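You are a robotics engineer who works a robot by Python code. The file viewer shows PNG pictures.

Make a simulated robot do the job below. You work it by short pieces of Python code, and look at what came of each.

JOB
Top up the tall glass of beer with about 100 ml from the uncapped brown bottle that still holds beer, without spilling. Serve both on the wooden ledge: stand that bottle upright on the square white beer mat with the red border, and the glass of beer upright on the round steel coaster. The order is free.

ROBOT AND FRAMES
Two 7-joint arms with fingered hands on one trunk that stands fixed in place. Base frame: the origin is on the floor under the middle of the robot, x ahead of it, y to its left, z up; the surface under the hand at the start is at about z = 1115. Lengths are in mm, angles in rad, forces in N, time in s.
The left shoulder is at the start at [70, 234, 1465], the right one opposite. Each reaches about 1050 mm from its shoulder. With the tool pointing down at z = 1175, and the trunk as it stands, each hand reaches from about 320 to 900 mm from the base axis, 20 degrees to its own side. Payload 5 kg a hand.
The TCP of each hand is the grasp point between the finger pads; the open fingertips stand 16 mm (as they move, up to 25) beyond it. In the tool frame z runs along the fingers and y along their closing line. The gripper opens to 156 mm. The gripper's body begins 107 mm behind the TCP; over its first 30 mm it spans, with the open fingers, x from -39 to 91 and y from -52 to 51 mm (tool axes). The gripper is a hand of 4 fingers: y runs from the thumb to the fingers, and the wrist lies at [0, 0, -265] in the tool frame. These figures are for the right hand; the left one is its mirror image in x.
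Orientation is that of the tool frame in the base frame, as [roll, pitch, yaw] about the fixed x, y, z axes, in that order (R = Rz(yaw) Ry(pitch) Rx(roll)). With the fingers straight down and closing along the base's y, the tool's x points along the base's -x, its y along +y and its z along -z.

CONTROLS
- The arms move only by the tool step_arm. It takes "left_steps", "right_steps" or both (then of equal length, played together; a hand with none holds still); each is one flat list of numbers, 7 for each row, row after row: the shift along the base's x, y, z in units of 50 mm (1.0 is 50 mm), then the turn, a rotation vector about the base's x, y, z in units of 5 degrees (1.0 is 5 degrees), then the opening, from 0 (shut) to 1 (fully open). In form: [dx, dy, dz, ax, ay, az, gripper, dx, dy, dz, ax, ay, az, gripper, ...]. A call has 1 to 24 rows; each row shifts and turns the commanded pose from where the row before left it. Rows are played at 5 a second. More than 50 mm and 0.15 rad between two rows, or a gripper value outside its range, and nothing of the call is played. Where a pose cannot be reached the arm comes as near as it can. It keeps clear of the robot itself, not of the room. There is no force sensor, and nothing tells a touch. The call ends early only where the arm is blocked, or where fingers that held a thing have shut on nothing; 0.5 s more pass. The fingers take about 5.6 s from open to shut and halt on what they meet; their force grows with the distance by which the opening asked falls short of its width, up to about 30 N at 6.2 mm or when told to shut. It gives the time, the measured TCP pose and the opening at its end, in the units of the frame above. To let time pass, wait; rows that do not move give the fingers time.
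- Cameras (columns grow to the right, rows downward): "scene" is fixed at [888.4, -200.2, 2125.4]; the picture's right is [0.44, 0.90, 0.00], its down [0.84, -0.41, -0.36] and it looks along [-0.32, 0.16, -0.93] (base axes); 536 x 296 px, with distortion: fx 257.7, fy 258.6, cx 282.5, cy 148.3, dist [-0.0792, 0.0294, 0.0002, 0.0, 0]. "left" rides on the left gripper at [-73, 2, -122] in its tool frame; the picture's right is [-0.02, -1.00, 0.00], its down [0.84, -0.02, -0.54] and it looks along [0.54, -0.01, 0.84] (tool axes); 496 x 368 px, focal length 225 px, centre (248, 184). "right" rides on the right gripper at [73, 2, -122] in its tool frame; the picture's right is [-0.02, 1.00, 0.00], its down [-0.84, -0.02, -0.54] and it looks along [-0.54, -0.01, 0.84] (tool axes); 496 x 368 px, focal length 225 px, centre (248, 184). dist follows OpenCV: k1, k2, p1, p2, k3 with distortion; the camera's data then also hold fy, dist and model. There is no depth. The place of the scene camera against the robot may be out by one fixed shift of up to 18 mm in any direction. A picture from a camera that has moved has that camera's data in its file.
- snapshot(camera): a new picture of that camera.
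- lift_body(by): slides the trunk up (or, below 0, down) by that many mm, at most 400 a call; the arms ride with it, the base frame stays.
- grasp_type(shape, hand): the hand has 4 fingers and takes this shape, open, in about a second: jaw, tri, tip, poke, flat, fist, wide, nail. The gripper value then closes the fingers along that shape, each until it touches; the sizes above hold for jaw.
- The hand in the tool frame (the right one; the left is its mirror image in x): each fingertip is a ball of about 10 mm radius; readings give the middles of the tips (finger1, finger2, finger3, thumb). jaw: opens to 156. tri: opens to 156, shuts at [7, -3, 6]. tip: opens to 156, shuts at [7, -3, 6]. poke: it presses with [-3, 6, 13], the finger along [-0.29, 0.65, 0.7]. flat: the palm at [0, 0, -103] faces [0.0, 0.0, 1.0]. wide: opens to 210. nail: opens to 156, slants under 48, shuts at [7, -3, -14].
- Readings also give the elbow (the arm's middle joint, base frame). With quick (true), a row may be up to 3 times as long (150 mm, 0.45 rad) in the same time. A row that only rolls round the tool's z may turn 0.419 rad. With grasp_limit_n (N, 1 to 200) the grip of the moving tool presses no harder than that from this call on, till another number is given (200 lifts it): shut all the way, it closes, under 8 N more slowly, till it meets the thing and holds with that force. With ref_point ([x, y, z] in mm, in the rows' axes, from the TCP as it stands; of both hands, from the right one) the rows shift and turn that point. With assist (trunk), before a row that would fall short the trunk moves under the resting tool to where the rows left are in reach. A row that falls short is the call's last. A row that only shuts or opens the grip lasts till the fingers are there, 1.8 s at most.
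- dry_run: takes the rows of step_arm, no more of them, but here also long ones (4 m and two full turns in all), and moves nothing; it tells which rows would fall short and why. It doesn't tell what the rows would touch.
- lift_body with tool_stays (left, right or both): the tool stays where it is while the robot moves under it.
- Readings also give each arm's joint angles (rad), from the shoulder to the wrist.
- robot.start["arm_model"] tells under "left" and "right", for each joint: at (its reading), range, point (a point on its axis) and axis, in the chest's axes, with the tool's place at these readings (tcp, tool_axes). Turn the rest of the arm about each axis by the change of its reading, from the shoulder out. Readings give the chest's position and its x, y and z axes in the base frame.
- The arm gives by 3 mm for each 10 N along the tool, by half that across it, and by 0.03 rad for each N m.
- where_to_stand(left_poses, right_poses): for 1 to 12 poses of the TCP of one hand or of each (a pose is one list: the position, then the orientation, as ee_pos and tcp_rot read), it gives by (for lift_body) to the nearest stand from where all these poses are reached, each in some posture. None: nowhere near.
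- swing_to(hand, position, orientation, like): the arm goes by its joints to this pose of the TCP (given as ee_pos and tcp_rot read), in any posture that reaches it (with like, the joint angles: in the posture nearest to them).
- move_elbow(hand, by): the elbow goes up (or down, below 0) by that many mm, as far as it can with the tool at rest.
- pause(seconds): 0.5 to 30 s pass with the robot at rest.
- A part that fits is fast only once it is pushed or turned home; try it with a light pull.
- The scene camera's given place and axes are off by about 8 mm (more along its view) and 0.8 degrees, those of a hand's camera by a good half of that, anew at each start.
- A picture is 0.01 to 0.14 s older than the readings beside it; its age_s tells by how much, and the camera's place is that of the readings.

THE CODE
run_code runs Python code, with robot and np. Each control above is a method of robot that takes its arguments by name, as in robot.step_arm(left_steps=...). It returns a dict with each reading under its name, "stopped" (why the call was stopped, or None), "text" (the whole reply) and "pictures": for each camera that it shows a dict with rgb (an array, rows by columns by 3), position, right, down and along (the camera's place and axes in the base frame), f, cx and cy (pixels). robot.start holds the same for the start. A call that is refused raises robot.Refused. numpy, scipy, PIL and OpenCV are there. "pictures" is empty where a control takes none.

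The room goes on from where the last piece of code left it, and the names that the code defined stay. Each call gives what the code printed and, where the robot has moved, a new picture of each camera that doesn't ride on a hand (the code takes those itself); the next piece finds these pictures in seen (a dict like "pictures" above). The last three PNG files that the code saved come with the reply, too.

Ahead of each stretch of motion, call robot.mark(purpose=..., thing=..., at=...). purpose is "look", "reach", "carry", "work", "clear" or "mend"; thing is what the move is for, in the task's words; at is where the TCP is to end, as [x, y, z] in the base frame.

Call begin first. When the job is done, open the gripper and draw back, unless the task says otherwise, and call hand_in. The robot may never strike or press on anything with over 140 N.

Request:
begin()

```text
The code runs in /workdir/runs/start0.
t: 0.0
left_ee_pos: [355.9, 100.4, 1444.4]
left_tcp_rot: [-3.141, 0.001, -3.139]
left_gripper_width: 156.0
left_shape: jaw
left_fingertips: [[-21.5, 87.7, 6.5], [22.3, 88.0, 6.0], [22.3, -87.9, 6.6], [-21.7, -87.7, 5.4]]
left_joint angles: [-0.23, 2.323, 0.819, 2.149, -0.714, 1.51, -0.611]
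left_elbow: [151.4, 475.4, 1710.5]
right_ee_pos: [345.6, -292.0, 1462.2]
right_tcp_rot: [3.14, 0.0, -3.141]
right_gripper_width: 156.1
right_shape: jaw
right_fingertips: [[22.4, 87.5, 6.0], [-21.6, 86.4, 6.7], [-22.3, -86.8, 6.3], [21.7, -87.8, 5.0]]
right_joint angles: [0.511, 2.07, 0.028, 2.176, -0.871, 1.752, 2.115]
right_elbow: [16.3, -544.0, 1627.0]
trunk travel left (down, up): [-851.0, 89.0]
chest position: [0.1, 0.4, 1465.6]
chest axes: [[1.0, 0.0, -0.0001], [0.0, 1.0, 0.0001], [0.0001, -0.0001, 1.0]]
at 0 s; pictures: scene
```

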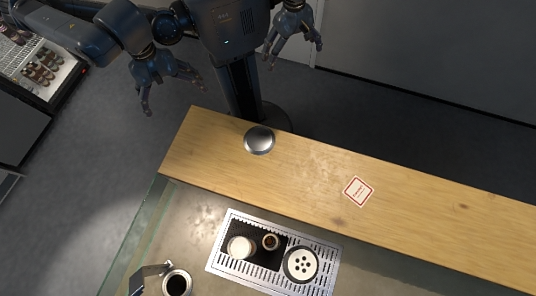

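```python
from PIL import Image
import cv2, json
print(robot.start.keys())
print(robot.start['arm_model'])
def save(p,name,s=2,crop=None):
    a=p['rgb'] if isinstance(p,dict) else p
    if crop: a=a[crop[1]:crop[3],crop[0]:crop[2]]
    im=Image.fromarray(np.ascontiguousarray(a)); im=im.resize((int(im.width*s),int(im.height*s)),Image.BICUBIC); im.save(name)
S0=robot.start['pictures']['scene']
print({k:v for k,v in S0.items() if k!='rgb'})
save(S0,'scene.png',3)
L0=robot.snapshot(camera='left')['pictures']['left']; R0=robot.snapshot(camera='right')['pictures']['right']
save(L0,'l.png');save(R0,'r.png')
print({k:v for k,v in L0.items() if k!='rgb'});print({k:v for k,v in R0.items() if k!='rgb'})
```

```text
dict_keys(['stopped', 'text', 't', 'left_ee_pos', 'left_tcp_rot', 'left_gripper_width', 'left_shape', 'left_fingertips', 'left_joint angles', 'left_elbow', 'right_ee_pos', 'right_tcp_rot', 'right_gripper_width', 'right_shape', 'right_fingertips', 'right_joint angles', 'right_elbow', 'trunk travel left (down, up)', 'chest position', 'chest axes', 'pictures', 'arm_model'])
{'left': {'at': [-0.23091, 2.32303, 0.81821, 2.14885, -0.71314, 1.50971, -0.61121], 'range': [[-1.15192, 2.96706], [-0.40143, 2.56563], [-2.56563, 2.56563], [0.03491, 2.51327], [-2.86234, 2.86234], [-2.00713, 2.00713], [-3.00197, 3.00197]], 'point': [[69.9, 157.1, 0.1], [69.9, 233.7, 0.1], [86.4, 310.7, 70.2], [150.7, 473.9, 245.7], [246.7, 374.6, 262.4], [356.2, 100.9, 245.2], [356.2, 100.9, 190.2]], 'axis': [[0.0, -1.0, 0.0001], [0.9735, 0.0, -0.2289], [-0.1564, -0.7302, -0.6651], [0.5964, 0.467, -0.6529], [-0.574, 0.8167, 0.0598], [0.8181, 0.575, 0.0002], [-0.0008, 0.0008, 1.0]], 'slides': [False, False, False, False, False, False, False], 'tcp': [356.4, 100.7, -19.4], 'tool_axes': [[-1.0, -0.0014,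 -0.0008], [-0.0014, 1.0, -0.0009], [0.0008, -0.0008, -1.0]]}, 'right': {'at': [0.51103, 2.07048, 0.02723, 2.17608, -0.87057, 1.75301, 2.11604], 'range': [[-1.15192, 2.96706], [-0.40143, 2.56563], [-2.56563, 2.56563], [0.03491, 2.51327], [-2.86234, 2.86234], [-2.00713, 2.00713], [-3.00197, 3.00197]], 'point': [[69.9, -156.9, 0.1], [69.9, -233.5, 0.1], [45.2, -326.0, 44.2], [15.8, -541.5, 163.7], [139.2, -495.9, 209.1], [345.6, -291.3, 261.2], [345.6, -291.3, 206.2]], 'axis': [[0.0, -1.0, 0.0001], [-0.8722, 0.0, -0.4891], [-0.2343, -0.8777, 0.418], [-0.4529, 0.479, 0.752], [0.8407, 0.5101, 0.1814], [-0.5187, 0.8549, 0.0], [0.0002, 0.0001, -1.0]], 'slides': [False, False, False, False, False, False, False], 'tcp': [345.7, -291.3, -3.4], 'tool_axes': [[-1.0, -0.0001, -0.0002], [-0.0001, 1.0, 0.0001], [0.0002, 0.0001, -1.0]]}}
{'position': array([ 888.4, -200.2, 2125.4]), 'right': array([0.4438, 0.8961, 0.    ]), 'down': array([ 0.8353, -0.4137, -0.3621]), 'along': array([-0.3245,  0.1607, -0.9321]), 'f': 257.7, 'cx': 282.5, 'cy': 148.3, 'fy': 258.6, 'dist': array([-0.0792,  0.0294,  0.0002,  0.    ,  0.    ]), 'model': 'radial', 'age_s': 0.05}
{'position': array([ 430. ,  101.2, 1567.4]), 'right': array([ 2.530e-02, -9.997e-01,  1.000e-04]), 'down': array([-0.8383, -0.0211,  0.5449]), 'along': array([-0.5447, -0.0138, -0.8386]), 'f': 225.2, 'cx': 248.0, 'cy': 184.0, 'age_s': 0.017}
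{'position': array([ 272.7, -288.2, 1583.1]), 'right': array([0.0221, 0.9997, 0.0015]), 'down': array([ 0.8371, -0.0193,  0.5468]), 'along': array([ 0.5466, -0.0109, -0.8374]), 'f': 225.2, 'cx': 248.0, 'cy': 184.0, 'age_s': 0.037}
at 0 s; pictures: scene.png, l.png, r.png
```

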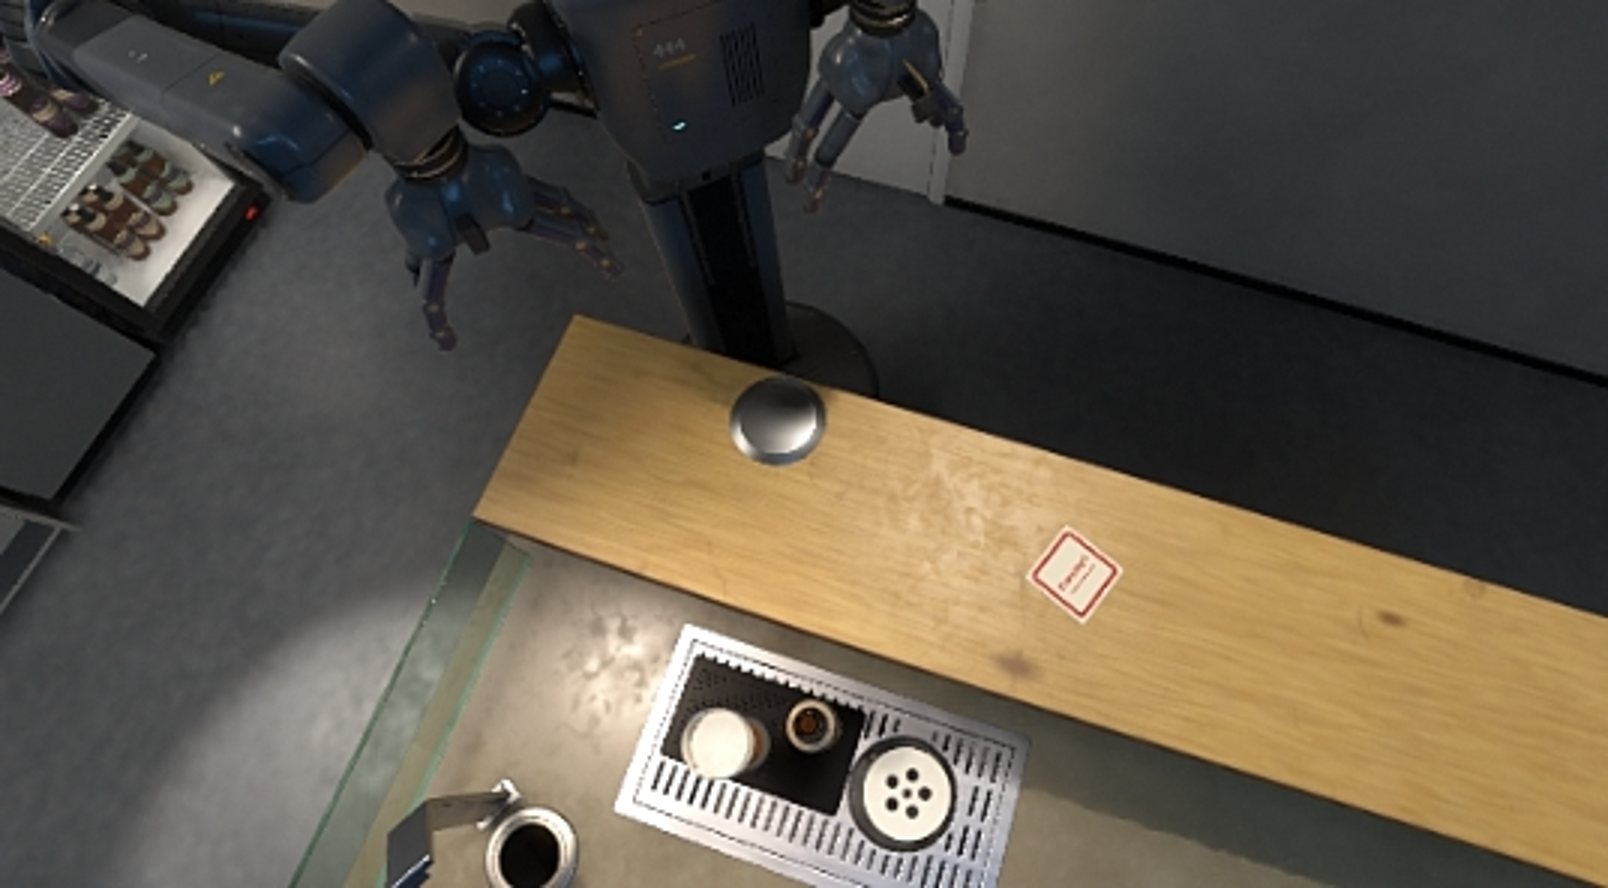

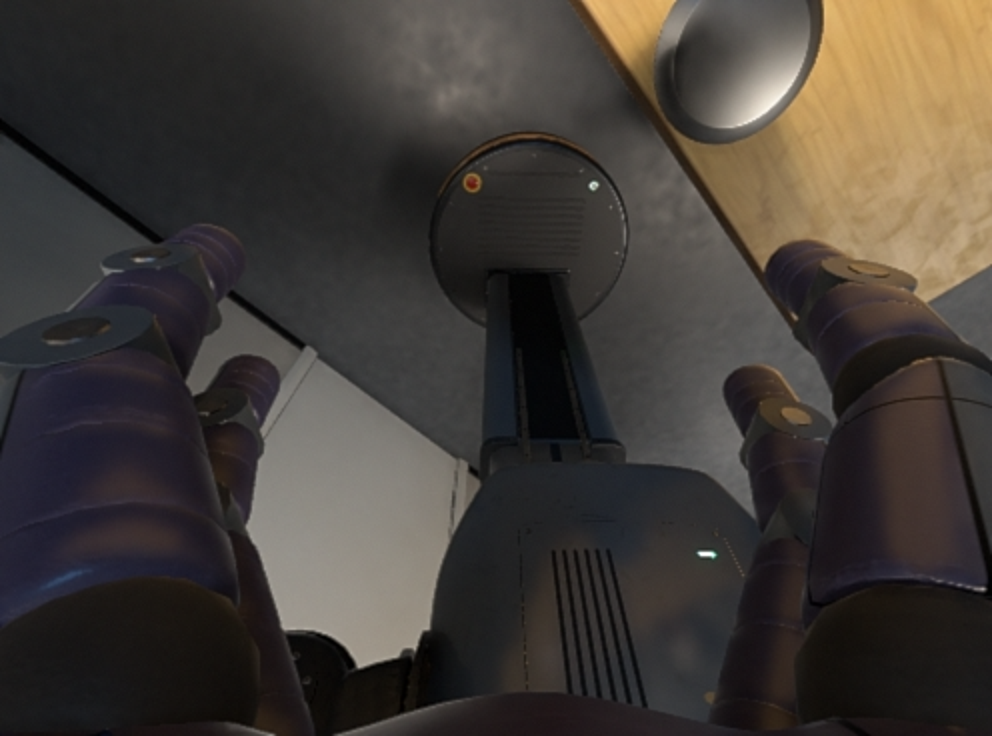

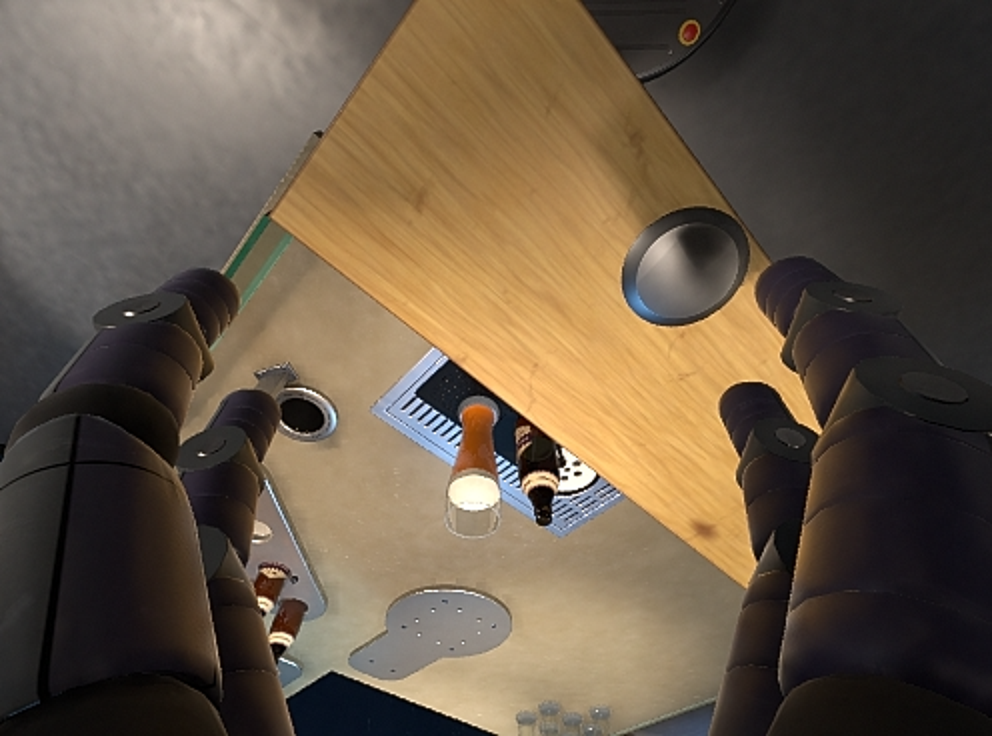

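```python
save(R0,'a.png',10,(205,180,305,280))
save(S0,'b.png',10,(215,220,315,280))
save(R0,'c.png',7,(100,230,230,368))
```

```text
at 0 s; pictures: a.png, b.png, c.png
```

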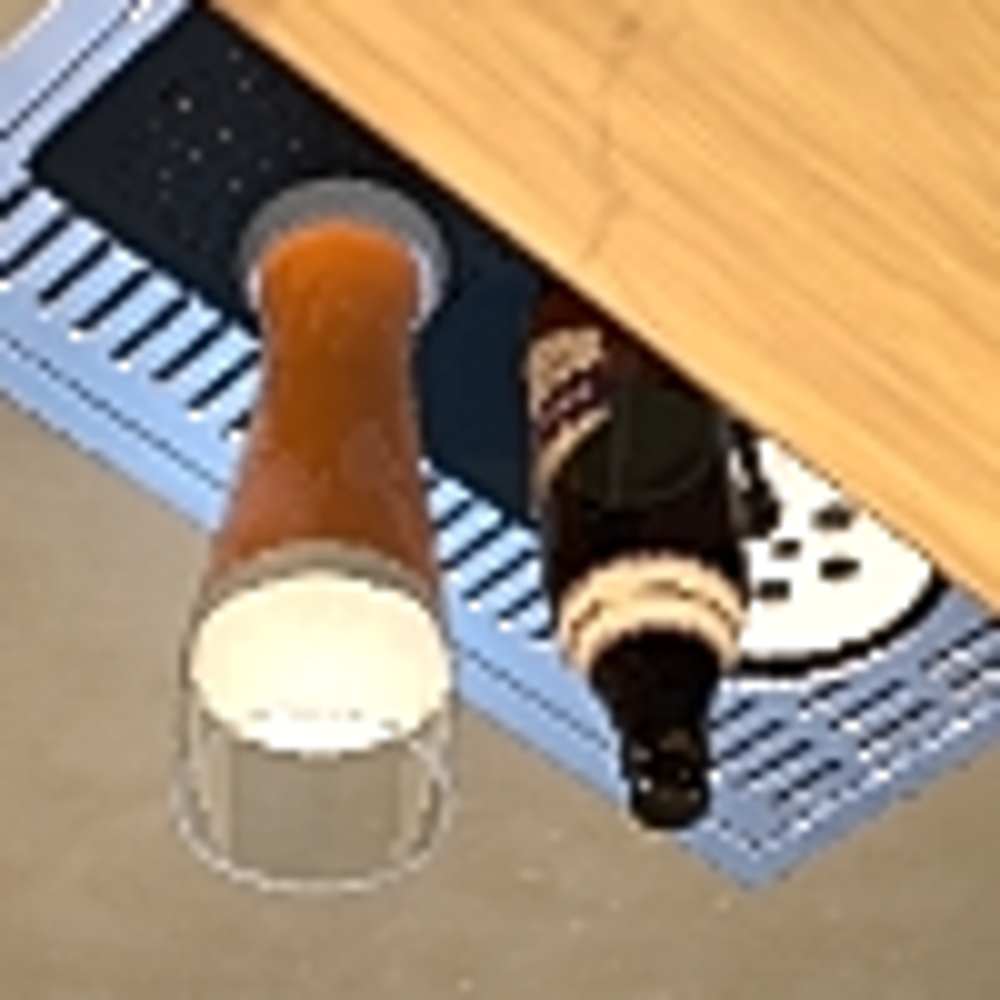

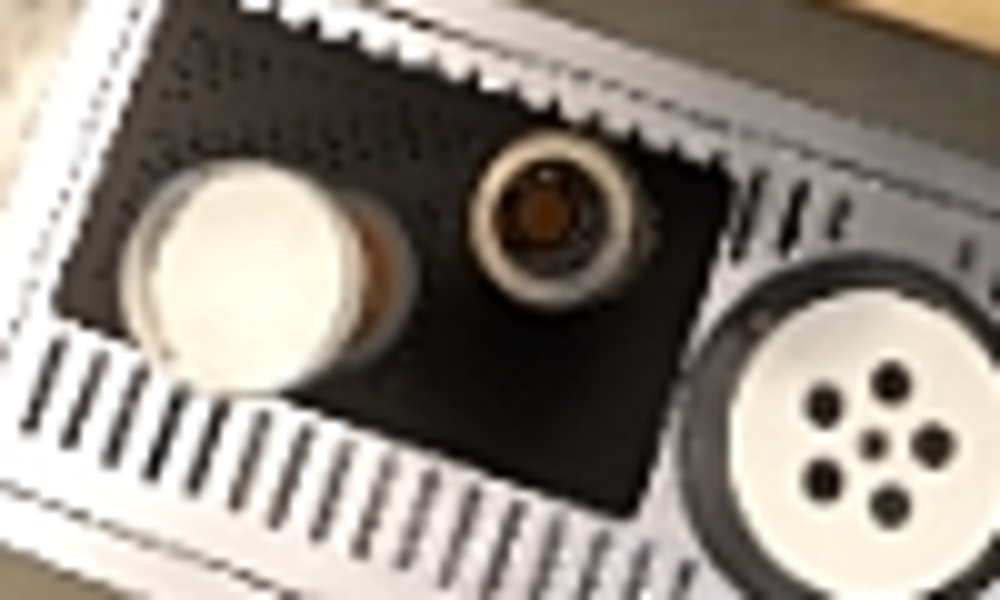

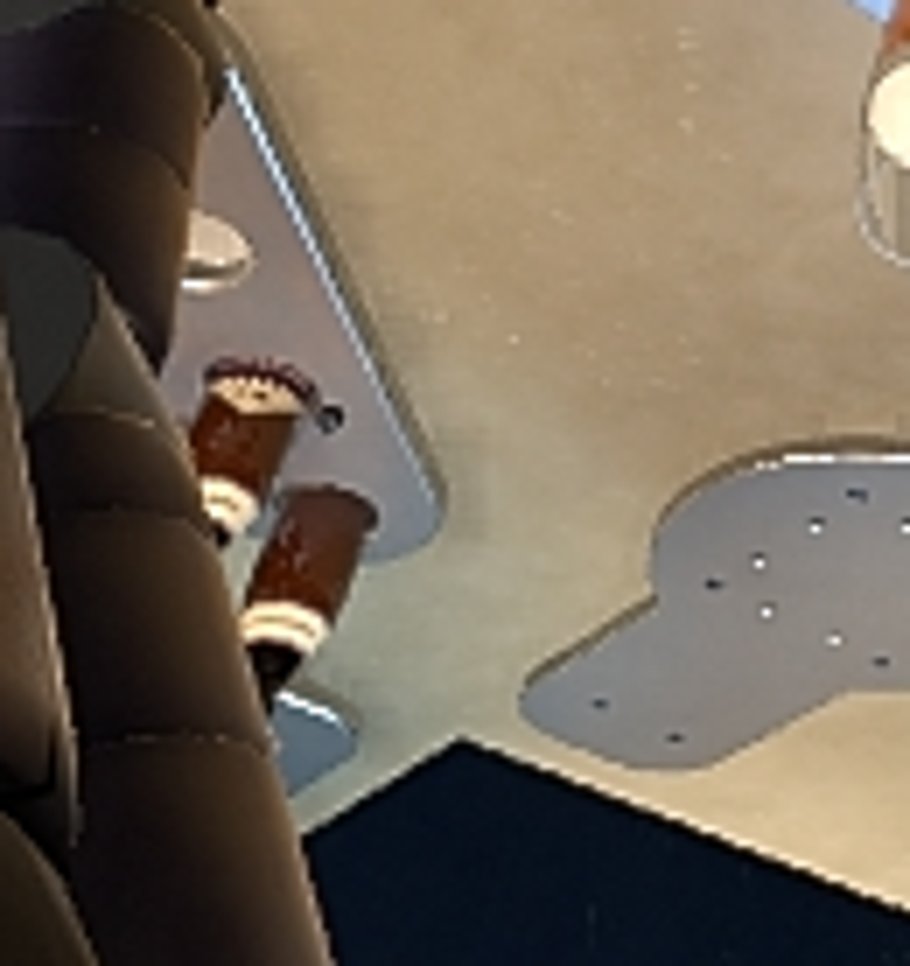

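```python
from scipy.spatial.transform import Rotation as Rot
from scipy.optimize import least_squares
np.set_printoptions(precision=3,suppress=True,linewidth=160)
def ray(p,u,v):
    x=(u-p['cx'])/p['f']; y=(v-p['cy'])/p.get('fy',p['f'])
    if 'dist' in p:
        K=np.array([[p['f'],0,p['cx']],[0,p['fy'],p['cy']],[0,0,1]])
        x,y=cv2.undistortPoints(np.array([[[u,v]]],float),K,np.array(p['dist'],float))[0,0]
    d=x*np.array(p['right'])+y*np.array(p['down'])+np.array(p['along'])
    return np.array(p['position'],float),d/np.linalg.norm(d)
def proj(p,P):
    P=np.atleast_2d(np.array(P,float))-p['position']
    z=P@p['along'];x=P@p['right']/z;y=P@p['down']/z
    if 'dist' in p:
        k1,k2,p1,p2,k3=p['dist'];r2=x*x+y*y;s=1+k1*r2+k2*r2*r2+k3*r2**3
        x,y=x*s+2*p1*x*y+p2*(r2+2*x*x),y*s+p1*(r2+2*y*y)+2*p2*x*y
    return np.stack([p['cx']+p['f']*x,p['cy']+p.get('fy',p['f'])*y],1)
def onz(p,u,v,z):
    o,d=ray(p,u,v);return o+d*(z-o[2])/d[2]
def tri(*obs):
    A=np.zeros((3,3));b=np.zeros(3);rs=[]
    for p,u,v in obs:
        o,d=ray(p,u,v);M=np.eye(3)-np.outer(d,d);A+=M;b+=M@o;rs.append((o,M))
    X=np.linalg.solve(A,b);return X,[round(float(np.linalg.norm(M@(X-o))),1) for o,M in rs]
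print('ledge corner',tri((S0,473/3,516/3),(R0,272/2,214/2)))
print('coaster',tri((S0,778/3,420/3),(R0,686/2,266/2)), tri((S0,778/3,420/3),(L0,739/2,42/2)),tri((R0,686/2,266/2),(L0,739/2,42/2)))
print('tray corner',tri((S0,614/3,808/3),(R0,371/2,410/2)))
print('mat corner',tri((S0,215+5.2,220+31.2),(R0,205+2.8,180+16.8)))
print('bottle mouth',tri((S0,215+54.3,220+21.3),(R0,205+66.8,180+79.5)))
print('foam',tri((S0,215+25.5,220+27.7),(R0,205+32,180+66.2)))
print('rim',tri((S0,215+23.5,220+27.8),(R0,205+31.3,180+80.2)))
print('base',tri((S0,215+33,220+27.6),(R0,205+34.5,180+26)))
print('hole',tri((S0,531/3,857/3),(R0,303/2,414/2)))
print('knot',tri((S0,1014/3,664/3),(R0,703/2,529/2)))
for n,(u,v) in dict(c0=(577,315),c1=(473,516),e1=(1608,612),e2=(1540,888),mat=(1075,574),coaster=(778,420),m1=(1068,526),m2=(1123,570),m3=(1083,623),m4=(1027,578)).items(): print(n,onz(S0,u/3,v/3,1115))
save(R0,'a.png',10,(300,90,390,175))
save(S0,'b.png',10,(230,115,290,165))
save(L0,'c.png',10,(315,0,425,80))
```

```text
ledge corner (array([ 391.965, -536.434, 1090.182]), [6.5, 6.5])
coaster (array([ 454.327,  -91.178, 1111.673]), [6.7, 6.7]) (array([ 457.877,  -97.381, 1112.373]), [0.1, 0.1]) (array([ 452.855,  -90.583, 1123.136]), [4.8, 4.8])
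tray corner (array([ 819.656, -548.298,  887.864]), [3.5, 3.5])
mat corner (array([ 779.055, -455.514,  891.798]), [4.0, 4.0])
bottle mouth (array([ 846.787, -230.471, 1131.003]), [3.3, 3.3])
foam (array([ 819.081, -337.876, 1100.883]), [4.0, 4.0])
rim (array([ 819.828, -337.58 , 1152.924]), [3.6, 3.6])
base (array([ 819.812, -335.637,  900.169]), [3.4, 3.4])
hole (array([ 829.44 , -685.556,  884.037]), [2.7, 2.7])
knot (array([ 897.917,   32.983, 1114.767]), [1.3, 1.3])
c0 [ 165.339 -300.471 1115.   ]
c1 [ 401.423 -534.905 1115.   ]
e1 [1212.646  792.504 1115.   ]
e2 [1414.266  466.291 1115.   ]
mat [ 834.93   163.385 1115.   ]
coaster [ 458.917  -97.705 1115.   ]
m1 [ 774.797  189.876 1115.   ]
m2 [ 859.613  224.183 1115.   ]
m3 [ 894.438  138.568 1115.   ]
m4 [ 810.61   103.212 1115.   ]
at 0 s; pictures: a.png, b.png, c.png
```

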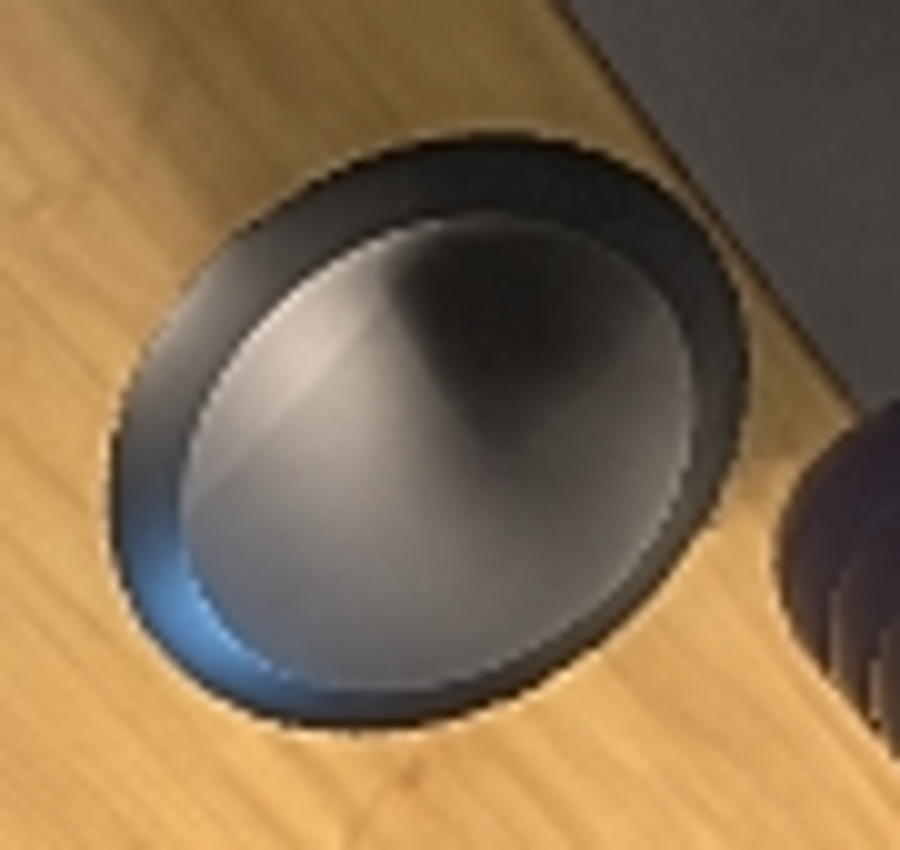

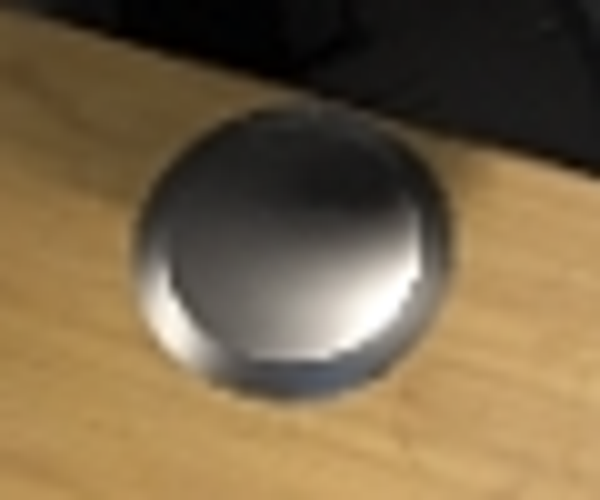

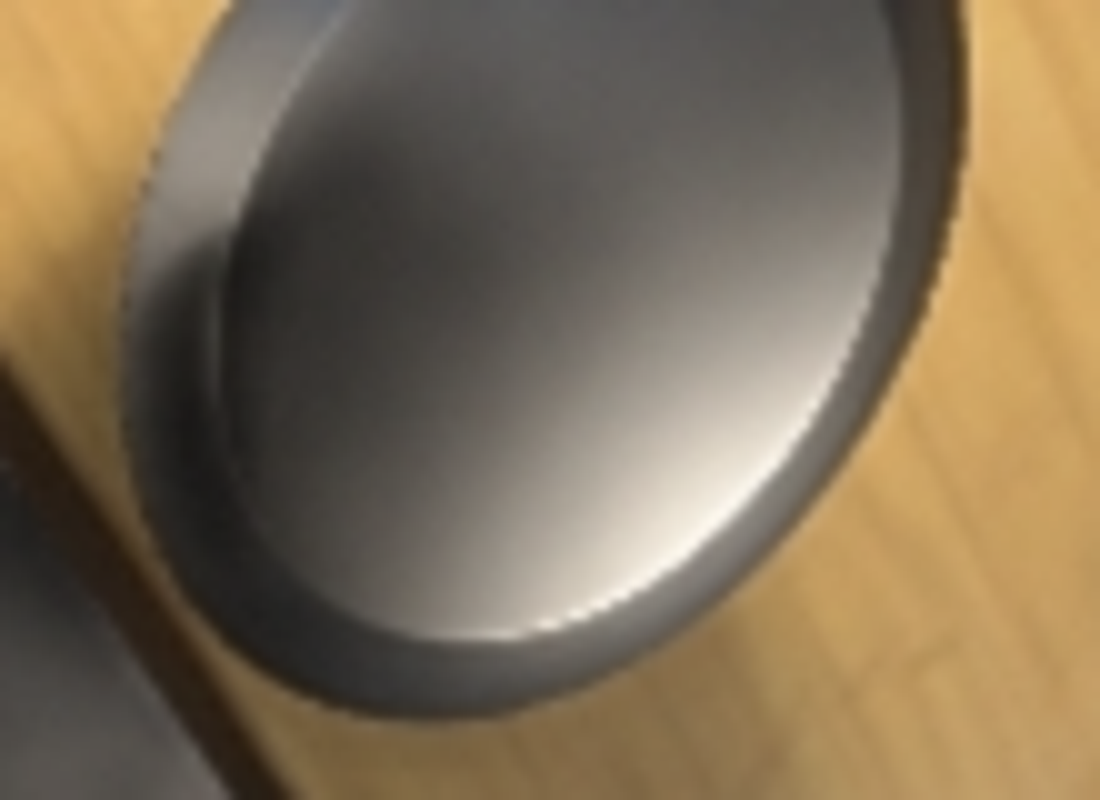

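```python
AM=robot.start['arm_model']
def fk(hand,q,chest=np.array([0,0,1465.])):
    m=AM[hand];R=np.eye(3);t=np.zeros(3);pts=[]
    for i in range(7):
        p=np.array(m['point'][i]);a=np.array(m['axis'][i]);a=a/np.linalg.norm(a)
        pts.append(R@p+t+chest)
        Ri=Rot.from_rotvec(a*(q[i]-m['at'][i])).as_matrix()
        t=t+R@(p-Ri@p);R=R@Ri
    return R@np.array(m['tcp'])+t+chest,R@np.array(m['tool_axes']).T,np.array(pts)
def ik(hand,P,R,q0,chest=np.array([0,0,1465.]),w=2.0):
    rg=np.array(AM[hand]['range']);q0=np.clip(q0,rg[:,0]+1e-3,rg[:,1]-1e-3)
    def f(q):
        p,r,_=fk(hand,q,chest);return np.r_[p-P,300*Rot.from_matrix(r@R.T).as_rotvec(),w*(q-q0)]
    s=least_squares(f,q0,bounds=(rg[:,0],rg[:,1]));return s.x,np.linalg.norm(s.fun[:6])
def E(r): return Rot.from_euler('xyz',r).as_matrix()
def toolR(yaw,pitch,roll=0):
    # pitch below horizontal (deg); roll 0: tool x on the lower side
    y,p=np.radians([yaw,pitch]);z=np.array([np.cos(p)*np.cos(y),np.cos(p)*np.sin(y),-np.sin(p)]);yy=np.array([-np.sin(y),np.cos(y),0]);x=np.cross(yy,z)
    return np.stack([x,yy,z],1)@Rot.from_euler('z',roll,degrees=True).as_matrix()
def rows_from(poses,P0,R0_):
    out=[]
    for P,R,g in poses:
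        out+=list((np.array(P)-P0)/50)+list(np.degrees(Rot.from_matrix(R@R0_.T).as_rotvec())/5)+[float(g)];P0=np.array(P,float);R0_=R
    return [float(x) for x in out]
st=robot.start
Pr=np.array(st['right_ee_pos']);Rr=E(st['right_tcp_rot'])
for pit in (90,85,80):
    Rg=toolR(0,pit)
    d=robot.dry_run(right_steps=rows_from([([820,-337,1220],Rg,1),([820,-337,1090],Rg,1),([815,-335,1350],Rg,1),([456,-95,1350],Rg,1),([456,-95,1310],Rg,1),([456,-95,1420],Rg,1)],Pr,Rr))
    print(pit,d['text'])
print(d.keys())
q=np.array(st['right_joint angles'])
for P in ([500,-305,1400],[650,-320,1320],[820,-337,1220],[820,-337,1090],[820,-337,1350],[640,-220,1350],[456,-95,1350]):
    q,e=ik('right',np.array(P),toolR(0,90),q);print(P,q,round(e,1),fk('right',q)[2][3])
```

```text
90 right hand would fall short: row 1, 2, 3 (row 1: joint 1, 2 at its end (1 is at the shoulder); short by 49.0 mm and 0.0 rad; another posture of the arm reaches the last pose; with assist the robot looks for a place from which the rows are in reach)
right fingertips at the last pose, as now bent (base frame): [[434.0, -7.0, 1413.0], [478.0, -7.0, 1413.0], [478.0, -181.0, 1413.0], [434.0, -181.0, 1413.0]]
85 right hand would fall short: row 1, 2, 3 (row 1: joint 1, 2 at its end (1 is at the shoulder); short by 25.0 mm and 0.0 rad; another posture of the arm reaches the last pose; with assist the robot looks for a place from which the rows are in reach)
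right fingertips at the last pose, as now bent (base frame): [[435.0, -7.0, 1411.0], [479.0, -7.0, 1415.0], [479.0, -181.0, 1415.0], [435.0, -181.0, 1411.0]]
80 right hand would fall short: row 2, 3 (row 2: joint 1, 2 at its end (1 is at the shoulder); short by 130.0 mm and 0.0 rad; another posture of the arm reaches the last pose; with assist the robot looks for a place from which the rows are in reach)
right fingertips at the last pose, as now bent (base frame): [[436.0, -7.0, 1409.0], [479.0, -7.0, 1417.0], [479.0, -181.0, 1417.0], [436.0, -181.0, 1410.0]]
dict_keys(['stopped', 'text', 'right hand would fall short', 'right fingertips at the last pose, as now bent (base frame)', 'pictures'])
[500, -305, 1400] [-0.084  2.276  0.21   1.875 -0.871  1.45   1.938] 0.0 [ 121.446 -496.616 1694.598]
[650, -320, 1320] [-0.596  2.474  0.334  1.453 -0.771  1.284  1.762] 0.0 [ 254.066 -442.696 1681.607]
[820, -337, 1220] [-1.152  2.566  0.66   0.878 -0.848  1.259  1.618] 35.9 [ 359.678 -408.021 1565.725]
[820, -337, 1090] [-1.152  2.566  0.416  1.071 -0.692  0.925  1.599] 67.8 [ 357.925 -413.771 1560.482]
[820, -337, 1350] [-1.152  2.566  0.991  0.714 -1.083  1.554  1.619] 31.1 [ 360.105 -401.866 1574.593]
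[640, -220, 1350] [-0.929  2.346  1.001  1.453 -1.132  1.549  2.096] 0.0 [ 293.357 -465.075 1610.   ]
[456, -95, 1350] [-0.788  2.312  1.071  1.994 -1.065  1.482  2.58 ] 0.0 [ 264.186 -473.296 1636.294]
at 0 s; pictures: scene
```

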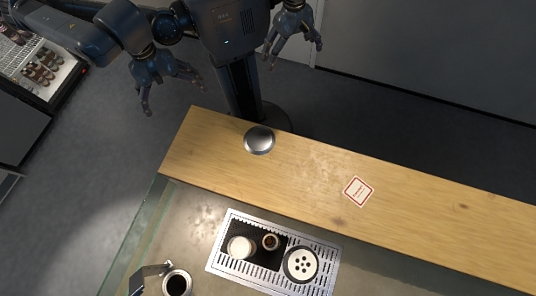

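```python
def ledge_clear(P):
    # distance of point to ledge slab (top 1115)
    s=(P[0]-P[1])/2**.5; a=(P[0]+P[1])/2**.5
    ds=max(325-s,0,s-667); da=max(-100-a,0); dz=max(P[2]-1115,0)
    return np.sqrt(ds*ds+da*da+dz*dz)
def armclear(hand,q,chest=np.array([0,0,1465.])):
    p,R,pts=fk(hand,q,chest)
    return [round(min(ledge_clear(a+(b-a)*t) for t in np.linspace(0,1,30))) for a,b in ((pts[1],pts[3]),(pts[3],pts[5]),(pts[5],p))]
qs=np.array(st['right_joint angles'])
rng=np.random.default_rng(0)
rg=np.array(AM['right']['range'])
for P in ([620,-318,1330],[820,-337,1220]):
  print(P)
  for seed in ([1.5,.8,1.5,1.5,-1.5,1.5,2],[1.5,.8,-1.5,1.5,-1.5,1.5,2],[1,.8,-1,1.5,-1.5,1.5,2],[1,.8,1,1.5,-1.5,1.5,2],[2,.8,-2,1.5,-1,1.5,2]):
    q,e=ik('right',np.array(P),toolR(0,90),np.array(seed));print(q,round(e,1),fk('right',q)[2][3])
```

```text
[620, -318, 1330]
[ 1.275  0.978 -0.868  1.511 -1.78   2.007  1.999] 0.1 [ 283.822 -510.872 1422.002]
[ 1.694  1.071 -1.444  1.507 -1.525  1.809  2.016] 0.0 [ 264.759 -526.382 1493.474]
[ 1.354  1.008 -0.983  1.509 -1.721  1.963  2.008] 0.0 [ 279.452 -516.139 1437.553]
[ 1.275  0.978 -0.868  1.511 -1.78   2.007  1.999] 0.1 [ 283.823 -510.872 1422.006]
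[ 2.17   1.032 -2.075  1.515 -1.279  1.612  1.983] 0.0 [ 248.052 -520.382 1567.651]
[820, -337, 1220]
[ 1.268  0.302 -0.187  0.598 -2.862  1.858  1.418] 0.1 [ 401.504 -332.067 1395.232]
[ 1.595  0.478 -1.563  0.463 -1.578  1.598  1.556] 0.1 [ 396.932 -365.943 1473.193]
[ 1.509  0.469 -1.228  0.471 -1.877  1.662  1.55 ] 0.1 [ 397.419 -364.659 1455.86 ]
[ 1.291  0.335 -0.309  0.574 -2.738  1.837  1.446] 0.1 [ 400.596 -339.694 1402.482]
[ 1.741  0.452 -2.135  0.485 -1.066  1.489  1.538] 0.1 [ 396.291 -362.206 1503.322]
at 0 s; pictures: none, as the robot has not moved
```

```python
qa,e=ik('right',np.array([620,-318,1340]),toolR(0,90),np.array([1.6,1.05,-1.3,1.5,-1.55,1.8,2.0]));print(qa,e)
for t in np.linspace(0,1,11):
    q=qs+(qa-qs)*t;p,R,pts=fk('right',q);print(round(t,1),p,R[:,2],pts[3],armclear('right',q))
def simpath(hand,q,keys,n=12,chest=np.array([0,0,1465.])):
    P0,Ra,_=fk(hand,q,chest)
    for P,R in keys:
        P=np.array(P,float);rv=Rot.from_matrix(R@Ra.T).as_rotvec();em=0;cl=[999]*3
        for t in np.linspace(0,1,n+1)[1:]:
            q,e=ik(hand,P0+(P-P0)*t,Rot.from_rotvec(rv*t).as_matrix()@Ra,q,chest);em=max(em,e);cl=np.minimum(cl,armclear(hand,q,chest))
        pts=fk(hand,q,chest)[2]
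        print(P.round(),q.round(2),round(em,1),'elb',pts[3].round(),'wr',pts[5].round(),cl);P0,Ra=P,R
    return q
D=toolR(0,90)
q=simpath('right',qa,[([820,-337,1220],D),([820,-337,1095],D),([820,-337,1350],D),([456,-95,1350],D),([456,-95,1315],D),([456,-95,1420],D),([680,-300,1330],toolR(35,55)),([800,-310,1140],toolR(60,25)),([847,-230,1000],toolR(60,25)),([847,-230,1280],toolR(60,25)),([600,-130,1320],toolR(50,25)),([585,-120,1400],toolR(50,10,-95)),([600,-130,1320],toolR(50,25)),([835,163,1215],toolR(45,25))])
```

```text
[ 1.615  1.056 -1.317  1.498 -1.57   1.864  2.016] 0.0010506380695902945
0.0 [ 346.047 -291.114 1461.758] [ 0.002  0.001 -1.   ] [  15.866 -541.569 1628.592] [367, 563, 347]
0.1 [ 370.963 -319.542 1462.568] [ 0.046  0.081 -0.996] [  19.061 -558.802 1592.18 ] [367, 542, 348]
0.2 [ 395.909 -343.531 1455.956] [ 0.077  0.15  -0.986] [  30.033 -571.853 1557.201] [367, 518, 341]
0.3 [ 421.984 -360.93  1443.228] [ 0.092  0.205 -0.974] [  48.228 -580.561 1525.379] [367, 490, 328]
0.4 [ 449.613 -370.509 1426.278] [ 0.093  0.244 -0.965] [  72.718 -584.85  1498.261] [366, 461, 311]
0.5 [ 478.574 -372.093 1407.193] [ 0.082  0.264 -0.961] [ 102.256 -584.73  1477.139] [362, 433, 292]
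0.6 [ 508.196 -366.571 1387.947] [ 0.063  0.263 -0.963] [ 135.351 -580.294 1462.981] [358, 407, 273]
0.7 [ 537.654 -355.765 1370.226] [ 0.039  0.237 -0.971] [ 170.357 -571.711 1456.388] [354, 387, 255]
0.8 [ 566.268 -342.181 1355.443] [ 0.018  0.185 -0.983] [ 205.56  -559.221 1457.574] [353, 374, 240]
0.9 [ 593.702 -328.664 1344.893] [ 0.003  0.106 -0.994] [ 239.278 -543.12  1466.37 ] [353, 370, 230]
1.0 [ 620. -318. 1340.] [ 0.  0. -1.] [ 269.942 -523.749 1482.252] [357, 376, 225]
[ 820. -337. 1220.] [ 1.55  0.47 -1.41  0.46 -1.72  1.63  1.55] 0.0 elb [ 397. -365. 1465.] wr [ 820. -337. 1485.] [350 350 176]
[ 820. -337. 1095.] [ 1.4   0.42 -1.41  0.37 -1.71  1.46  1.51] 0.0 elb [ 399. -349. 1413.] wr [ 820. -337. 1360.] [298 268 151]
[ 820. -337. 1350.] [ 1.75  0.35 -1.41  0.25 -1.74  1.79  1.46] 0.0 elb [ 404. -325. 1530.] wr [ 820. -337. 1615.] [306 284 151]
[ 456.  -95. 1350.] [ 1.63  0.85 -1.29  1.97 -1.4   1.86  2.72] 0.0 elb [ 323. -478. 1490.] wr [ 456.  -95. 1615.] [357 373 235]
[ 456.  -95. 1315.] [ 1.59  0.88 -1.32  2.01 -1.45  1.81  2.72] 0.0 elb [ 319. -483. 1477.] wr [ 456.  -95. 1580.] [354 362 200]
[ 456.  -95. 1420.] [ 1.72  0.8  -1.23  1.89 -1.31  1.96  2.72] 0.0 elb [ 332. -464. 1517.] wr [ 456.  -95. 1685.] [355 365 209]
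[ 680. -300. 1330.] [ 1.39  1.33 -1.21  1.71 -1.44  1.17  1.31] 0.0 elb [ 183. -568. 1457.] wr [ 556. -387. 1547.] [354 372 217]
[ 800. -310. 1140.] [ 0.88  0.92 -1.09  0.95 -0.6   1.   -0.1 ] 0.0 elb [ 261. -496. 1327.] wr [ 680. -518. 1252.] [222 175 117]
[ 847. -230. 1000.] [ 0.92  0.43 -1.17  0.3  -0.52  1.07 -0.39] 0.0 elb [ 342. -353. 1275.] wr [ 727. -438. 1112.] [160  66  95]
[ 847. -230. 1280.] [ 1.16  0.87 -1.18  1.02 -0.73  0.97  0.21] 0.0 elb [ 304. -482. 1376.] wr [ 727. -438. 1392.] [164  83  95]
[ 600. -130. 1320.] [ 1.06  1.52 -1.23  2.15 -1.07  0.38  0.89] 0.0 elb [ 118. -583. 1451.] wr [ 446. -314. 1432.] [267 264 178]
[ 585. -120. 1400.] [ 1.39  1.63 -1.64  2.36 -0.13  0.12 -1.72] 0.1 elb [  82. -586. 1461.] wr [ 418. -320. 1446.] [356 319 212]
[ 600. -130. 1320.] [ 1.16  1.52 -1.33  2.15 -1.06  0.38  0.88] 0.1 elb [ 118. -583. 1453.] wr [ 446. -314. 1432.] [356 317 205]
[ 835.  163. 1215.] [ 1.29  0.37 -1.45  1.17 -1.84  0.35  1.59] 0.0 elb [ 396. -331. 1374.] wr [ 665.   -7. 1327.] [259 212 100]
at 0 s; pictures: none, as the robot has not moved
```

```python
robot.mark(purpose='reach',thing='tall glass of beer',at=[820,-337,1095])
r=robot.swing_to(hand='right',position=[620,-318,1340],orientation=list(Rot.from_matrix(D).as_euler('xyz')),like=[float(x) for x in qa])
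print(r['text'])
def snap(c):
    global last
    last=robot.snapshot(camera=c);p=last['pictures'][c];p['rd']={k:v for k,v in last.items() if k!='pictures'};return p
R1=snap('right');save(R1,'r.png');print(R1['rd'])
```

```text
t: 3.9
left_ee_pos: [356.1, 100.3, 1444.3]
left_tcp_rot: [-3.141, 0.001, -3.139]
left_gripper_width: 156.0
left_shape: jaw
left_fingertips: [[-21.5, 87.7, 6.5], [22.3, 88.0, 6.0], [22.3, -87.9, 6.6], [-21.7, -87.7, 5.4]]
left_joint angles: [-0.232, 2.323, 0.82, 2.147, -0.714, 1.511, -0.611]
left_elbow: [147.8, 472.3, 1712.0]
right_ee_pos: [620.6, -317.2, 1340.8]
right_tcp_rot: [3.139, 0.001, 3.138]
right_gripper_width: 156.1
right_shape: jaw
right_fingertips: [[22.4, 87.5, 6.0], [-21.6, 86.4, 6.7], [-22.3, -86.8, 6.3], [21.7, -87.8, 5.0]]
right_joint angles: [1.597, 1.052, -1.29, 1.497, -1.58, 1.874, 2.019]
right_elbow: [272.4, -523.1, 1477.8]
trunk travel left (down, up): [-851.0, 89.0]
chest position: [-0.5, -0.8, 1462.5]
chest axes: [[1.0, 0.0, -0.0001], [0.0, 1.0, 0.0001], [0.0001, -0.0001, 1.0]]
{'stopped': None, 'text': 'taken', 'taken': ''}
at 4 s; pictures: scene, r.png
```

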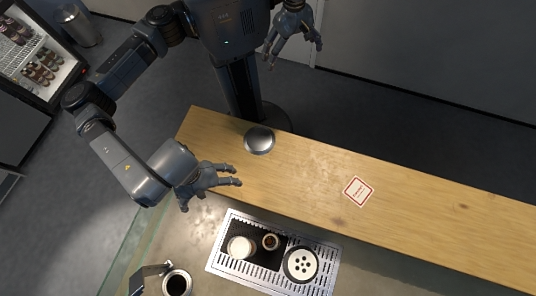

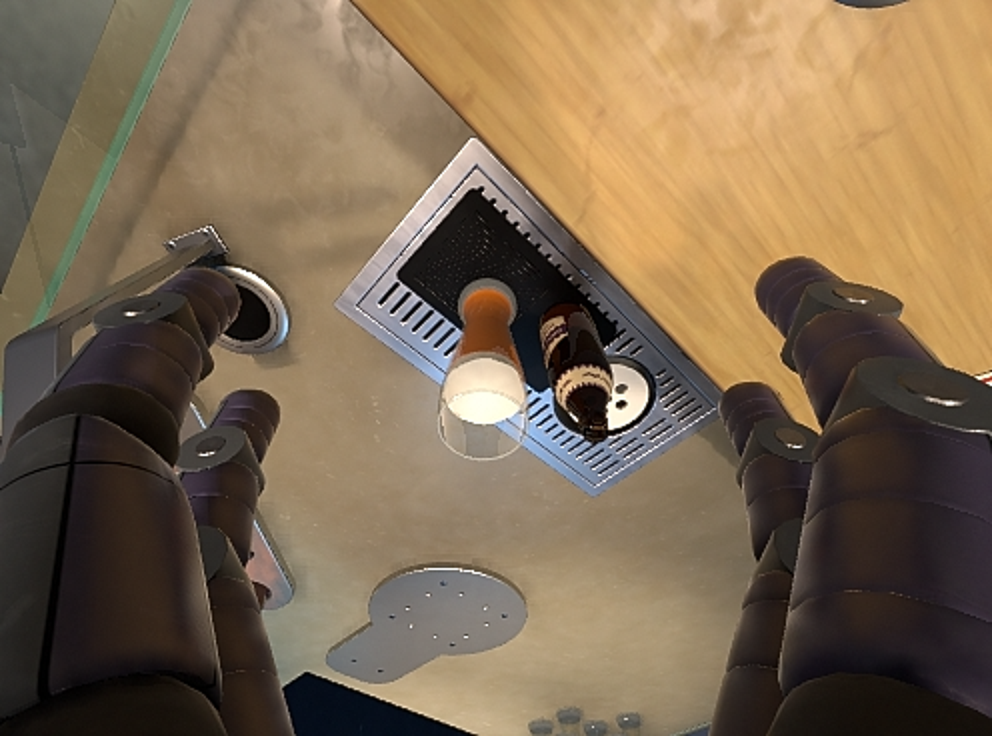

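```python
rd1=r;S1=seen['scene']
def snap(c):
    return robot.snapshot(camera=c)['pictures'][c]
def gam(p,g=0.55): return (255*(p['rgb']/255.)**g).astype(np.uint8)
save(R1,'a.png',10,(210,130,320,240))
save(gam(R1),'b.png',12,(260,145,320,230))
save(gam(S1),'c.png',10,(165,150,255,220))
```

```text
at 4 s; pictures: a.png, b.png, c.png
```

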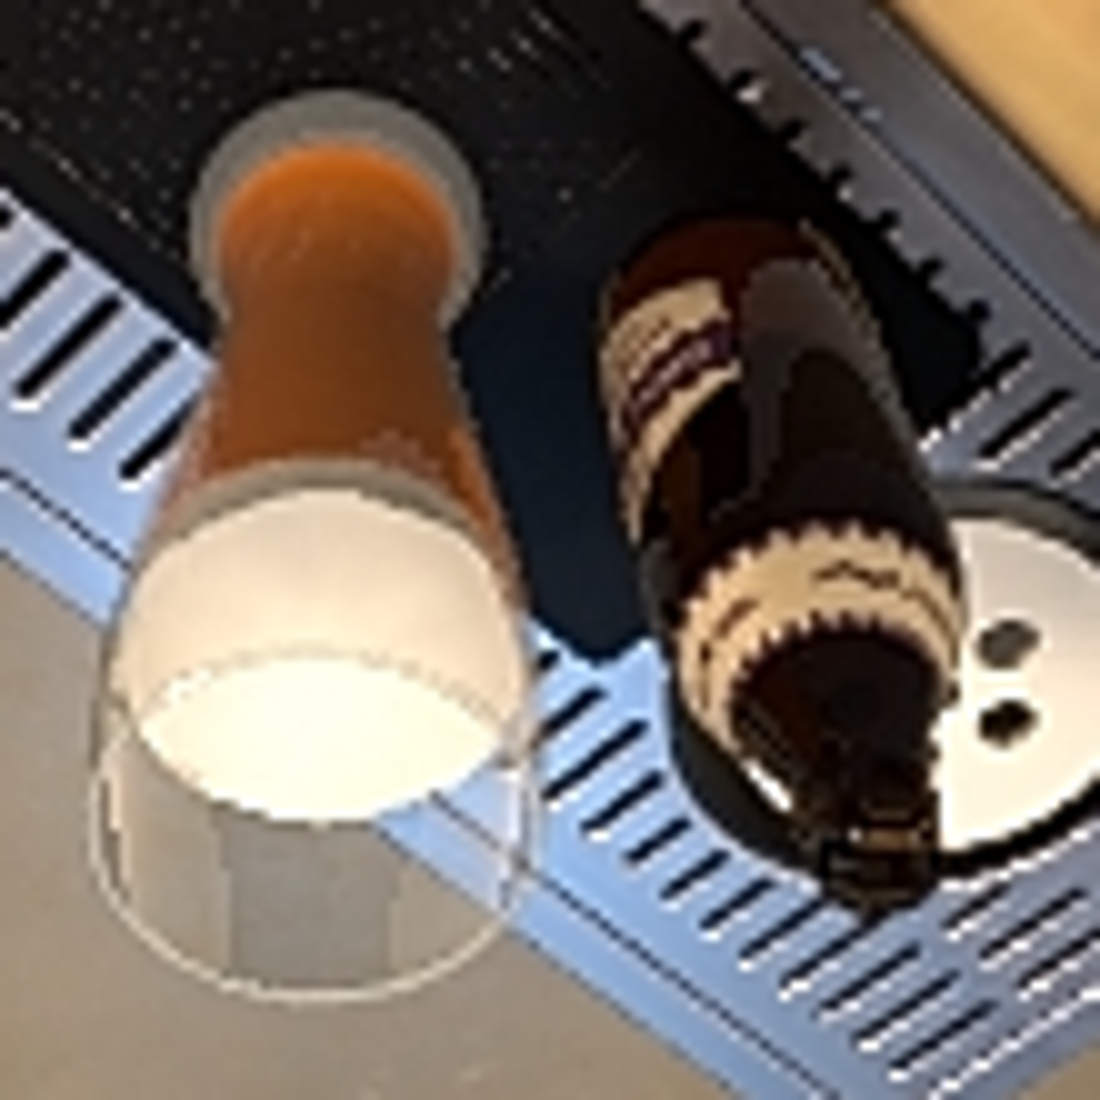

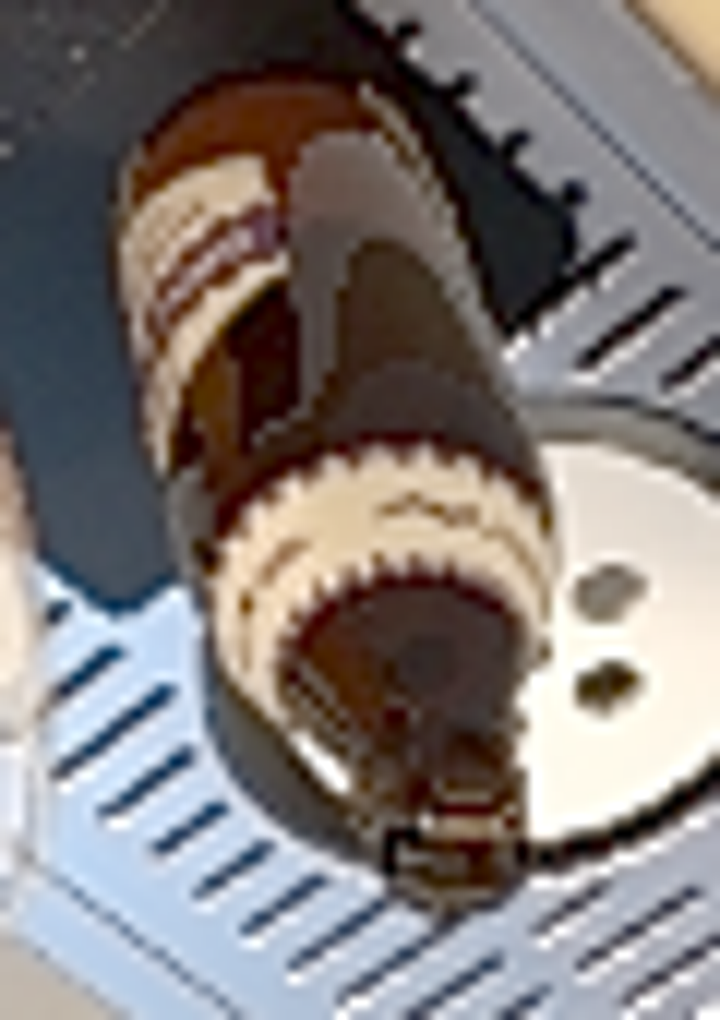

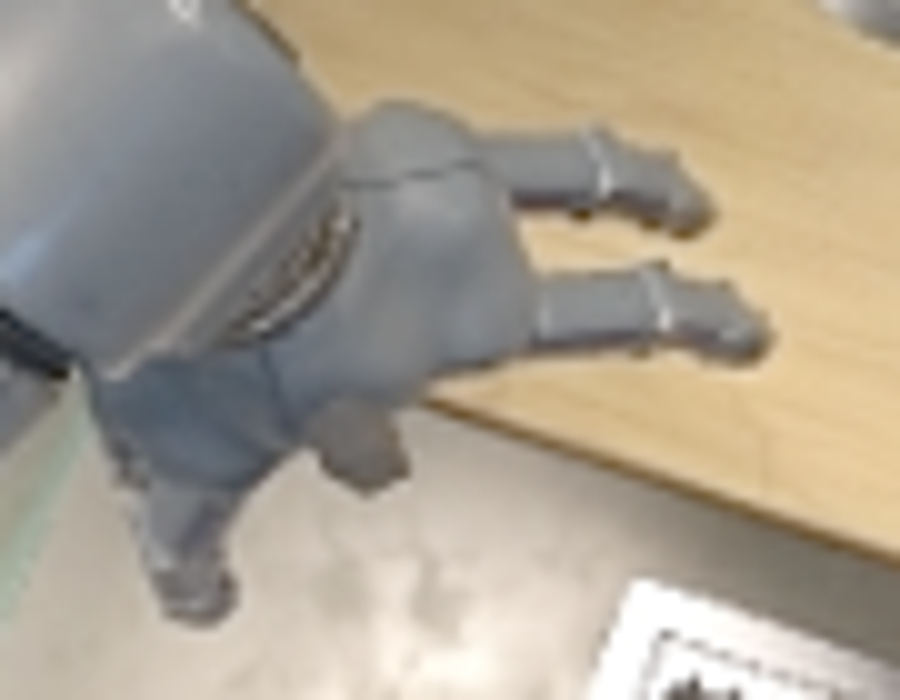

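```python
def cr(pts,off,s): return np.array(pts,float)/s+np.array(off)
def circ(c,r,n=180,ax=None):
    t=np.linspace(0,2*np.pi,n)
    if ax is None: e1,e2=np.array([1,0,0.]),np.array([0,1,0.])
    else:
        e1=np.cross(ax,[0.3,0.5,0.81]);e1/=np.linalg.norm(e1);e2=np.cross(ax,e1)
    return np.array(c)+r*(np.outer(np.cos(t),e1)+np.outer(np.sin(t),e2))
def cdist(p,c,r,uv,ax=None):
    C=proj(p,circ(c,r,360,ax));out=[]
    for w in uv:
        i=np.argmin(np.linalg.norm((C[:-1]+C[1:])/2-w,axis=1));t=C[i+1]-C[i];t/=np.linalg.norm(t);d=w-C[i];out.append(t[0]*d[1]-t[1]*d[0])
    return np.array(out)
def fitc(obs,x0):
    s=least_squares(lambda x:np.concatenate([cdist(p,x[:3],x[3],uv) for p,uv in obs]),x0,diff_step=None);return s.x,round(float(np.std(s.fun)),2)
rim0=cr([(175,800),(200,850),(250,878),(310,888),(370,880),(425,848),(450,800),(310,714),(395,722)],(205,180),10)
rim1=cr([(95,810),(115,900),(180,960),(250,990),(320,996),(400,982),(470,938),(520,860),(310,650),(220,666),(420,672),(160,705),(480,720)],(210,130),10)
foam0=cr([(192,660),(230,600),(320,572),(410,598),(450,665),(410,725),(320,752),(235,728)],(205,180),10)
foam1=cr([(118,655),(160,560),(230,510),(320,490),(420,515),(490,575),(522,660),(480,760),(410,805),(320,822),(230,805),(160,755)],(210,130),10)
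base0=cr([(243,255),(280,198),(345,178),(410,198),(447,255)],(205,180),10)
base1=cr([(190,230),(215,150),(270,103),(340,88),(410,105),(465,155),(488,230),(465,305),(208,305)],(210,130),10)
print('rim',fitc([(R0,rim0),(R1,rim1)],[820,-337,1150,40]))
print('foam',fitc([(R0,foam0),(R1,foam1)],[820,-337,1100,40]))
print('base',fitc([(R0,base0),(R1,base1)],[820,-337,900,40]))
print('mouth',tri((R0,205+66.8,180+79.5),(R1,260+452/12,145+865/12)))
print('tray corner',tri((R1,333/2,304/2),(R0,371/2,410/2)))
print('tray corner2',tri((R1,593/2,496/2),(R0,205+75.5,180+88.7)))
print('mat corner',tri((R1,397/2,276/2),(R0,205+2.8,180+16.8)))
for u,v in ((350,0),(720,392)): print(onz(R1,u/2,v/2,1115))
for u,v in ((272,214),(745,585),(413,0),(580,0),(772,262)): print(onz(R0,u/2,v/2,1115))
print(proj(S1,np.array(rd1['right_ee_pos'])+np.array(rd1['right_fingertips'])@E(rd1['right_tcp_rot']).T))
print(2*proj(R1,np.array(rd1['right_ee_pos'])+np.array(rd1['right_fingertips'])@E(rd1['right_tcp_rot']).T))
```

```text
rim (array([ 793.735, -332.862, 1172.649,   37.132]), 0.45)
foam (array([ 797.263, -332.562, 1120.435,   38.099]), 0.23)
base (array([ 798.395, -331.836,  928.888,   39.125]), 0.31)
mouth (array([ 832.944, -228.829, 1141.265]), [0.3, 0.3])
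tray corner (array([ 789.854, -531.832,  925.893]), [1.2, 1.2])
tray corner2 (array([1171.259, -159.443,  924.32 ]), [3.2, 3.2])
mat corner (array([ 755.211, -444.331,  923.84 ]), [0.5, 0.5])
[ 506.742 -400.955 1115.   ]
[ 806.426 -108.124 1115.   ]
[ 386.58  -517.197 1115.   ]
[1058.517  146.7   1115.   ]
[ 221.159 -353.564 1115.   ]
[ 224.124 -218.448 1115.   ]
[ 448.818    5.826 1115.   ]
[[234.296 165.851]
 [239.298 178.053]
 [187.929 202.132]
 [182.976 189.471]]
[[787.403 271.543]
 [742.228 390.657]
 [253.009 402.333]
 [201.257 288.579]]
at 4 s; pictures: none, as the robot has not moved
```

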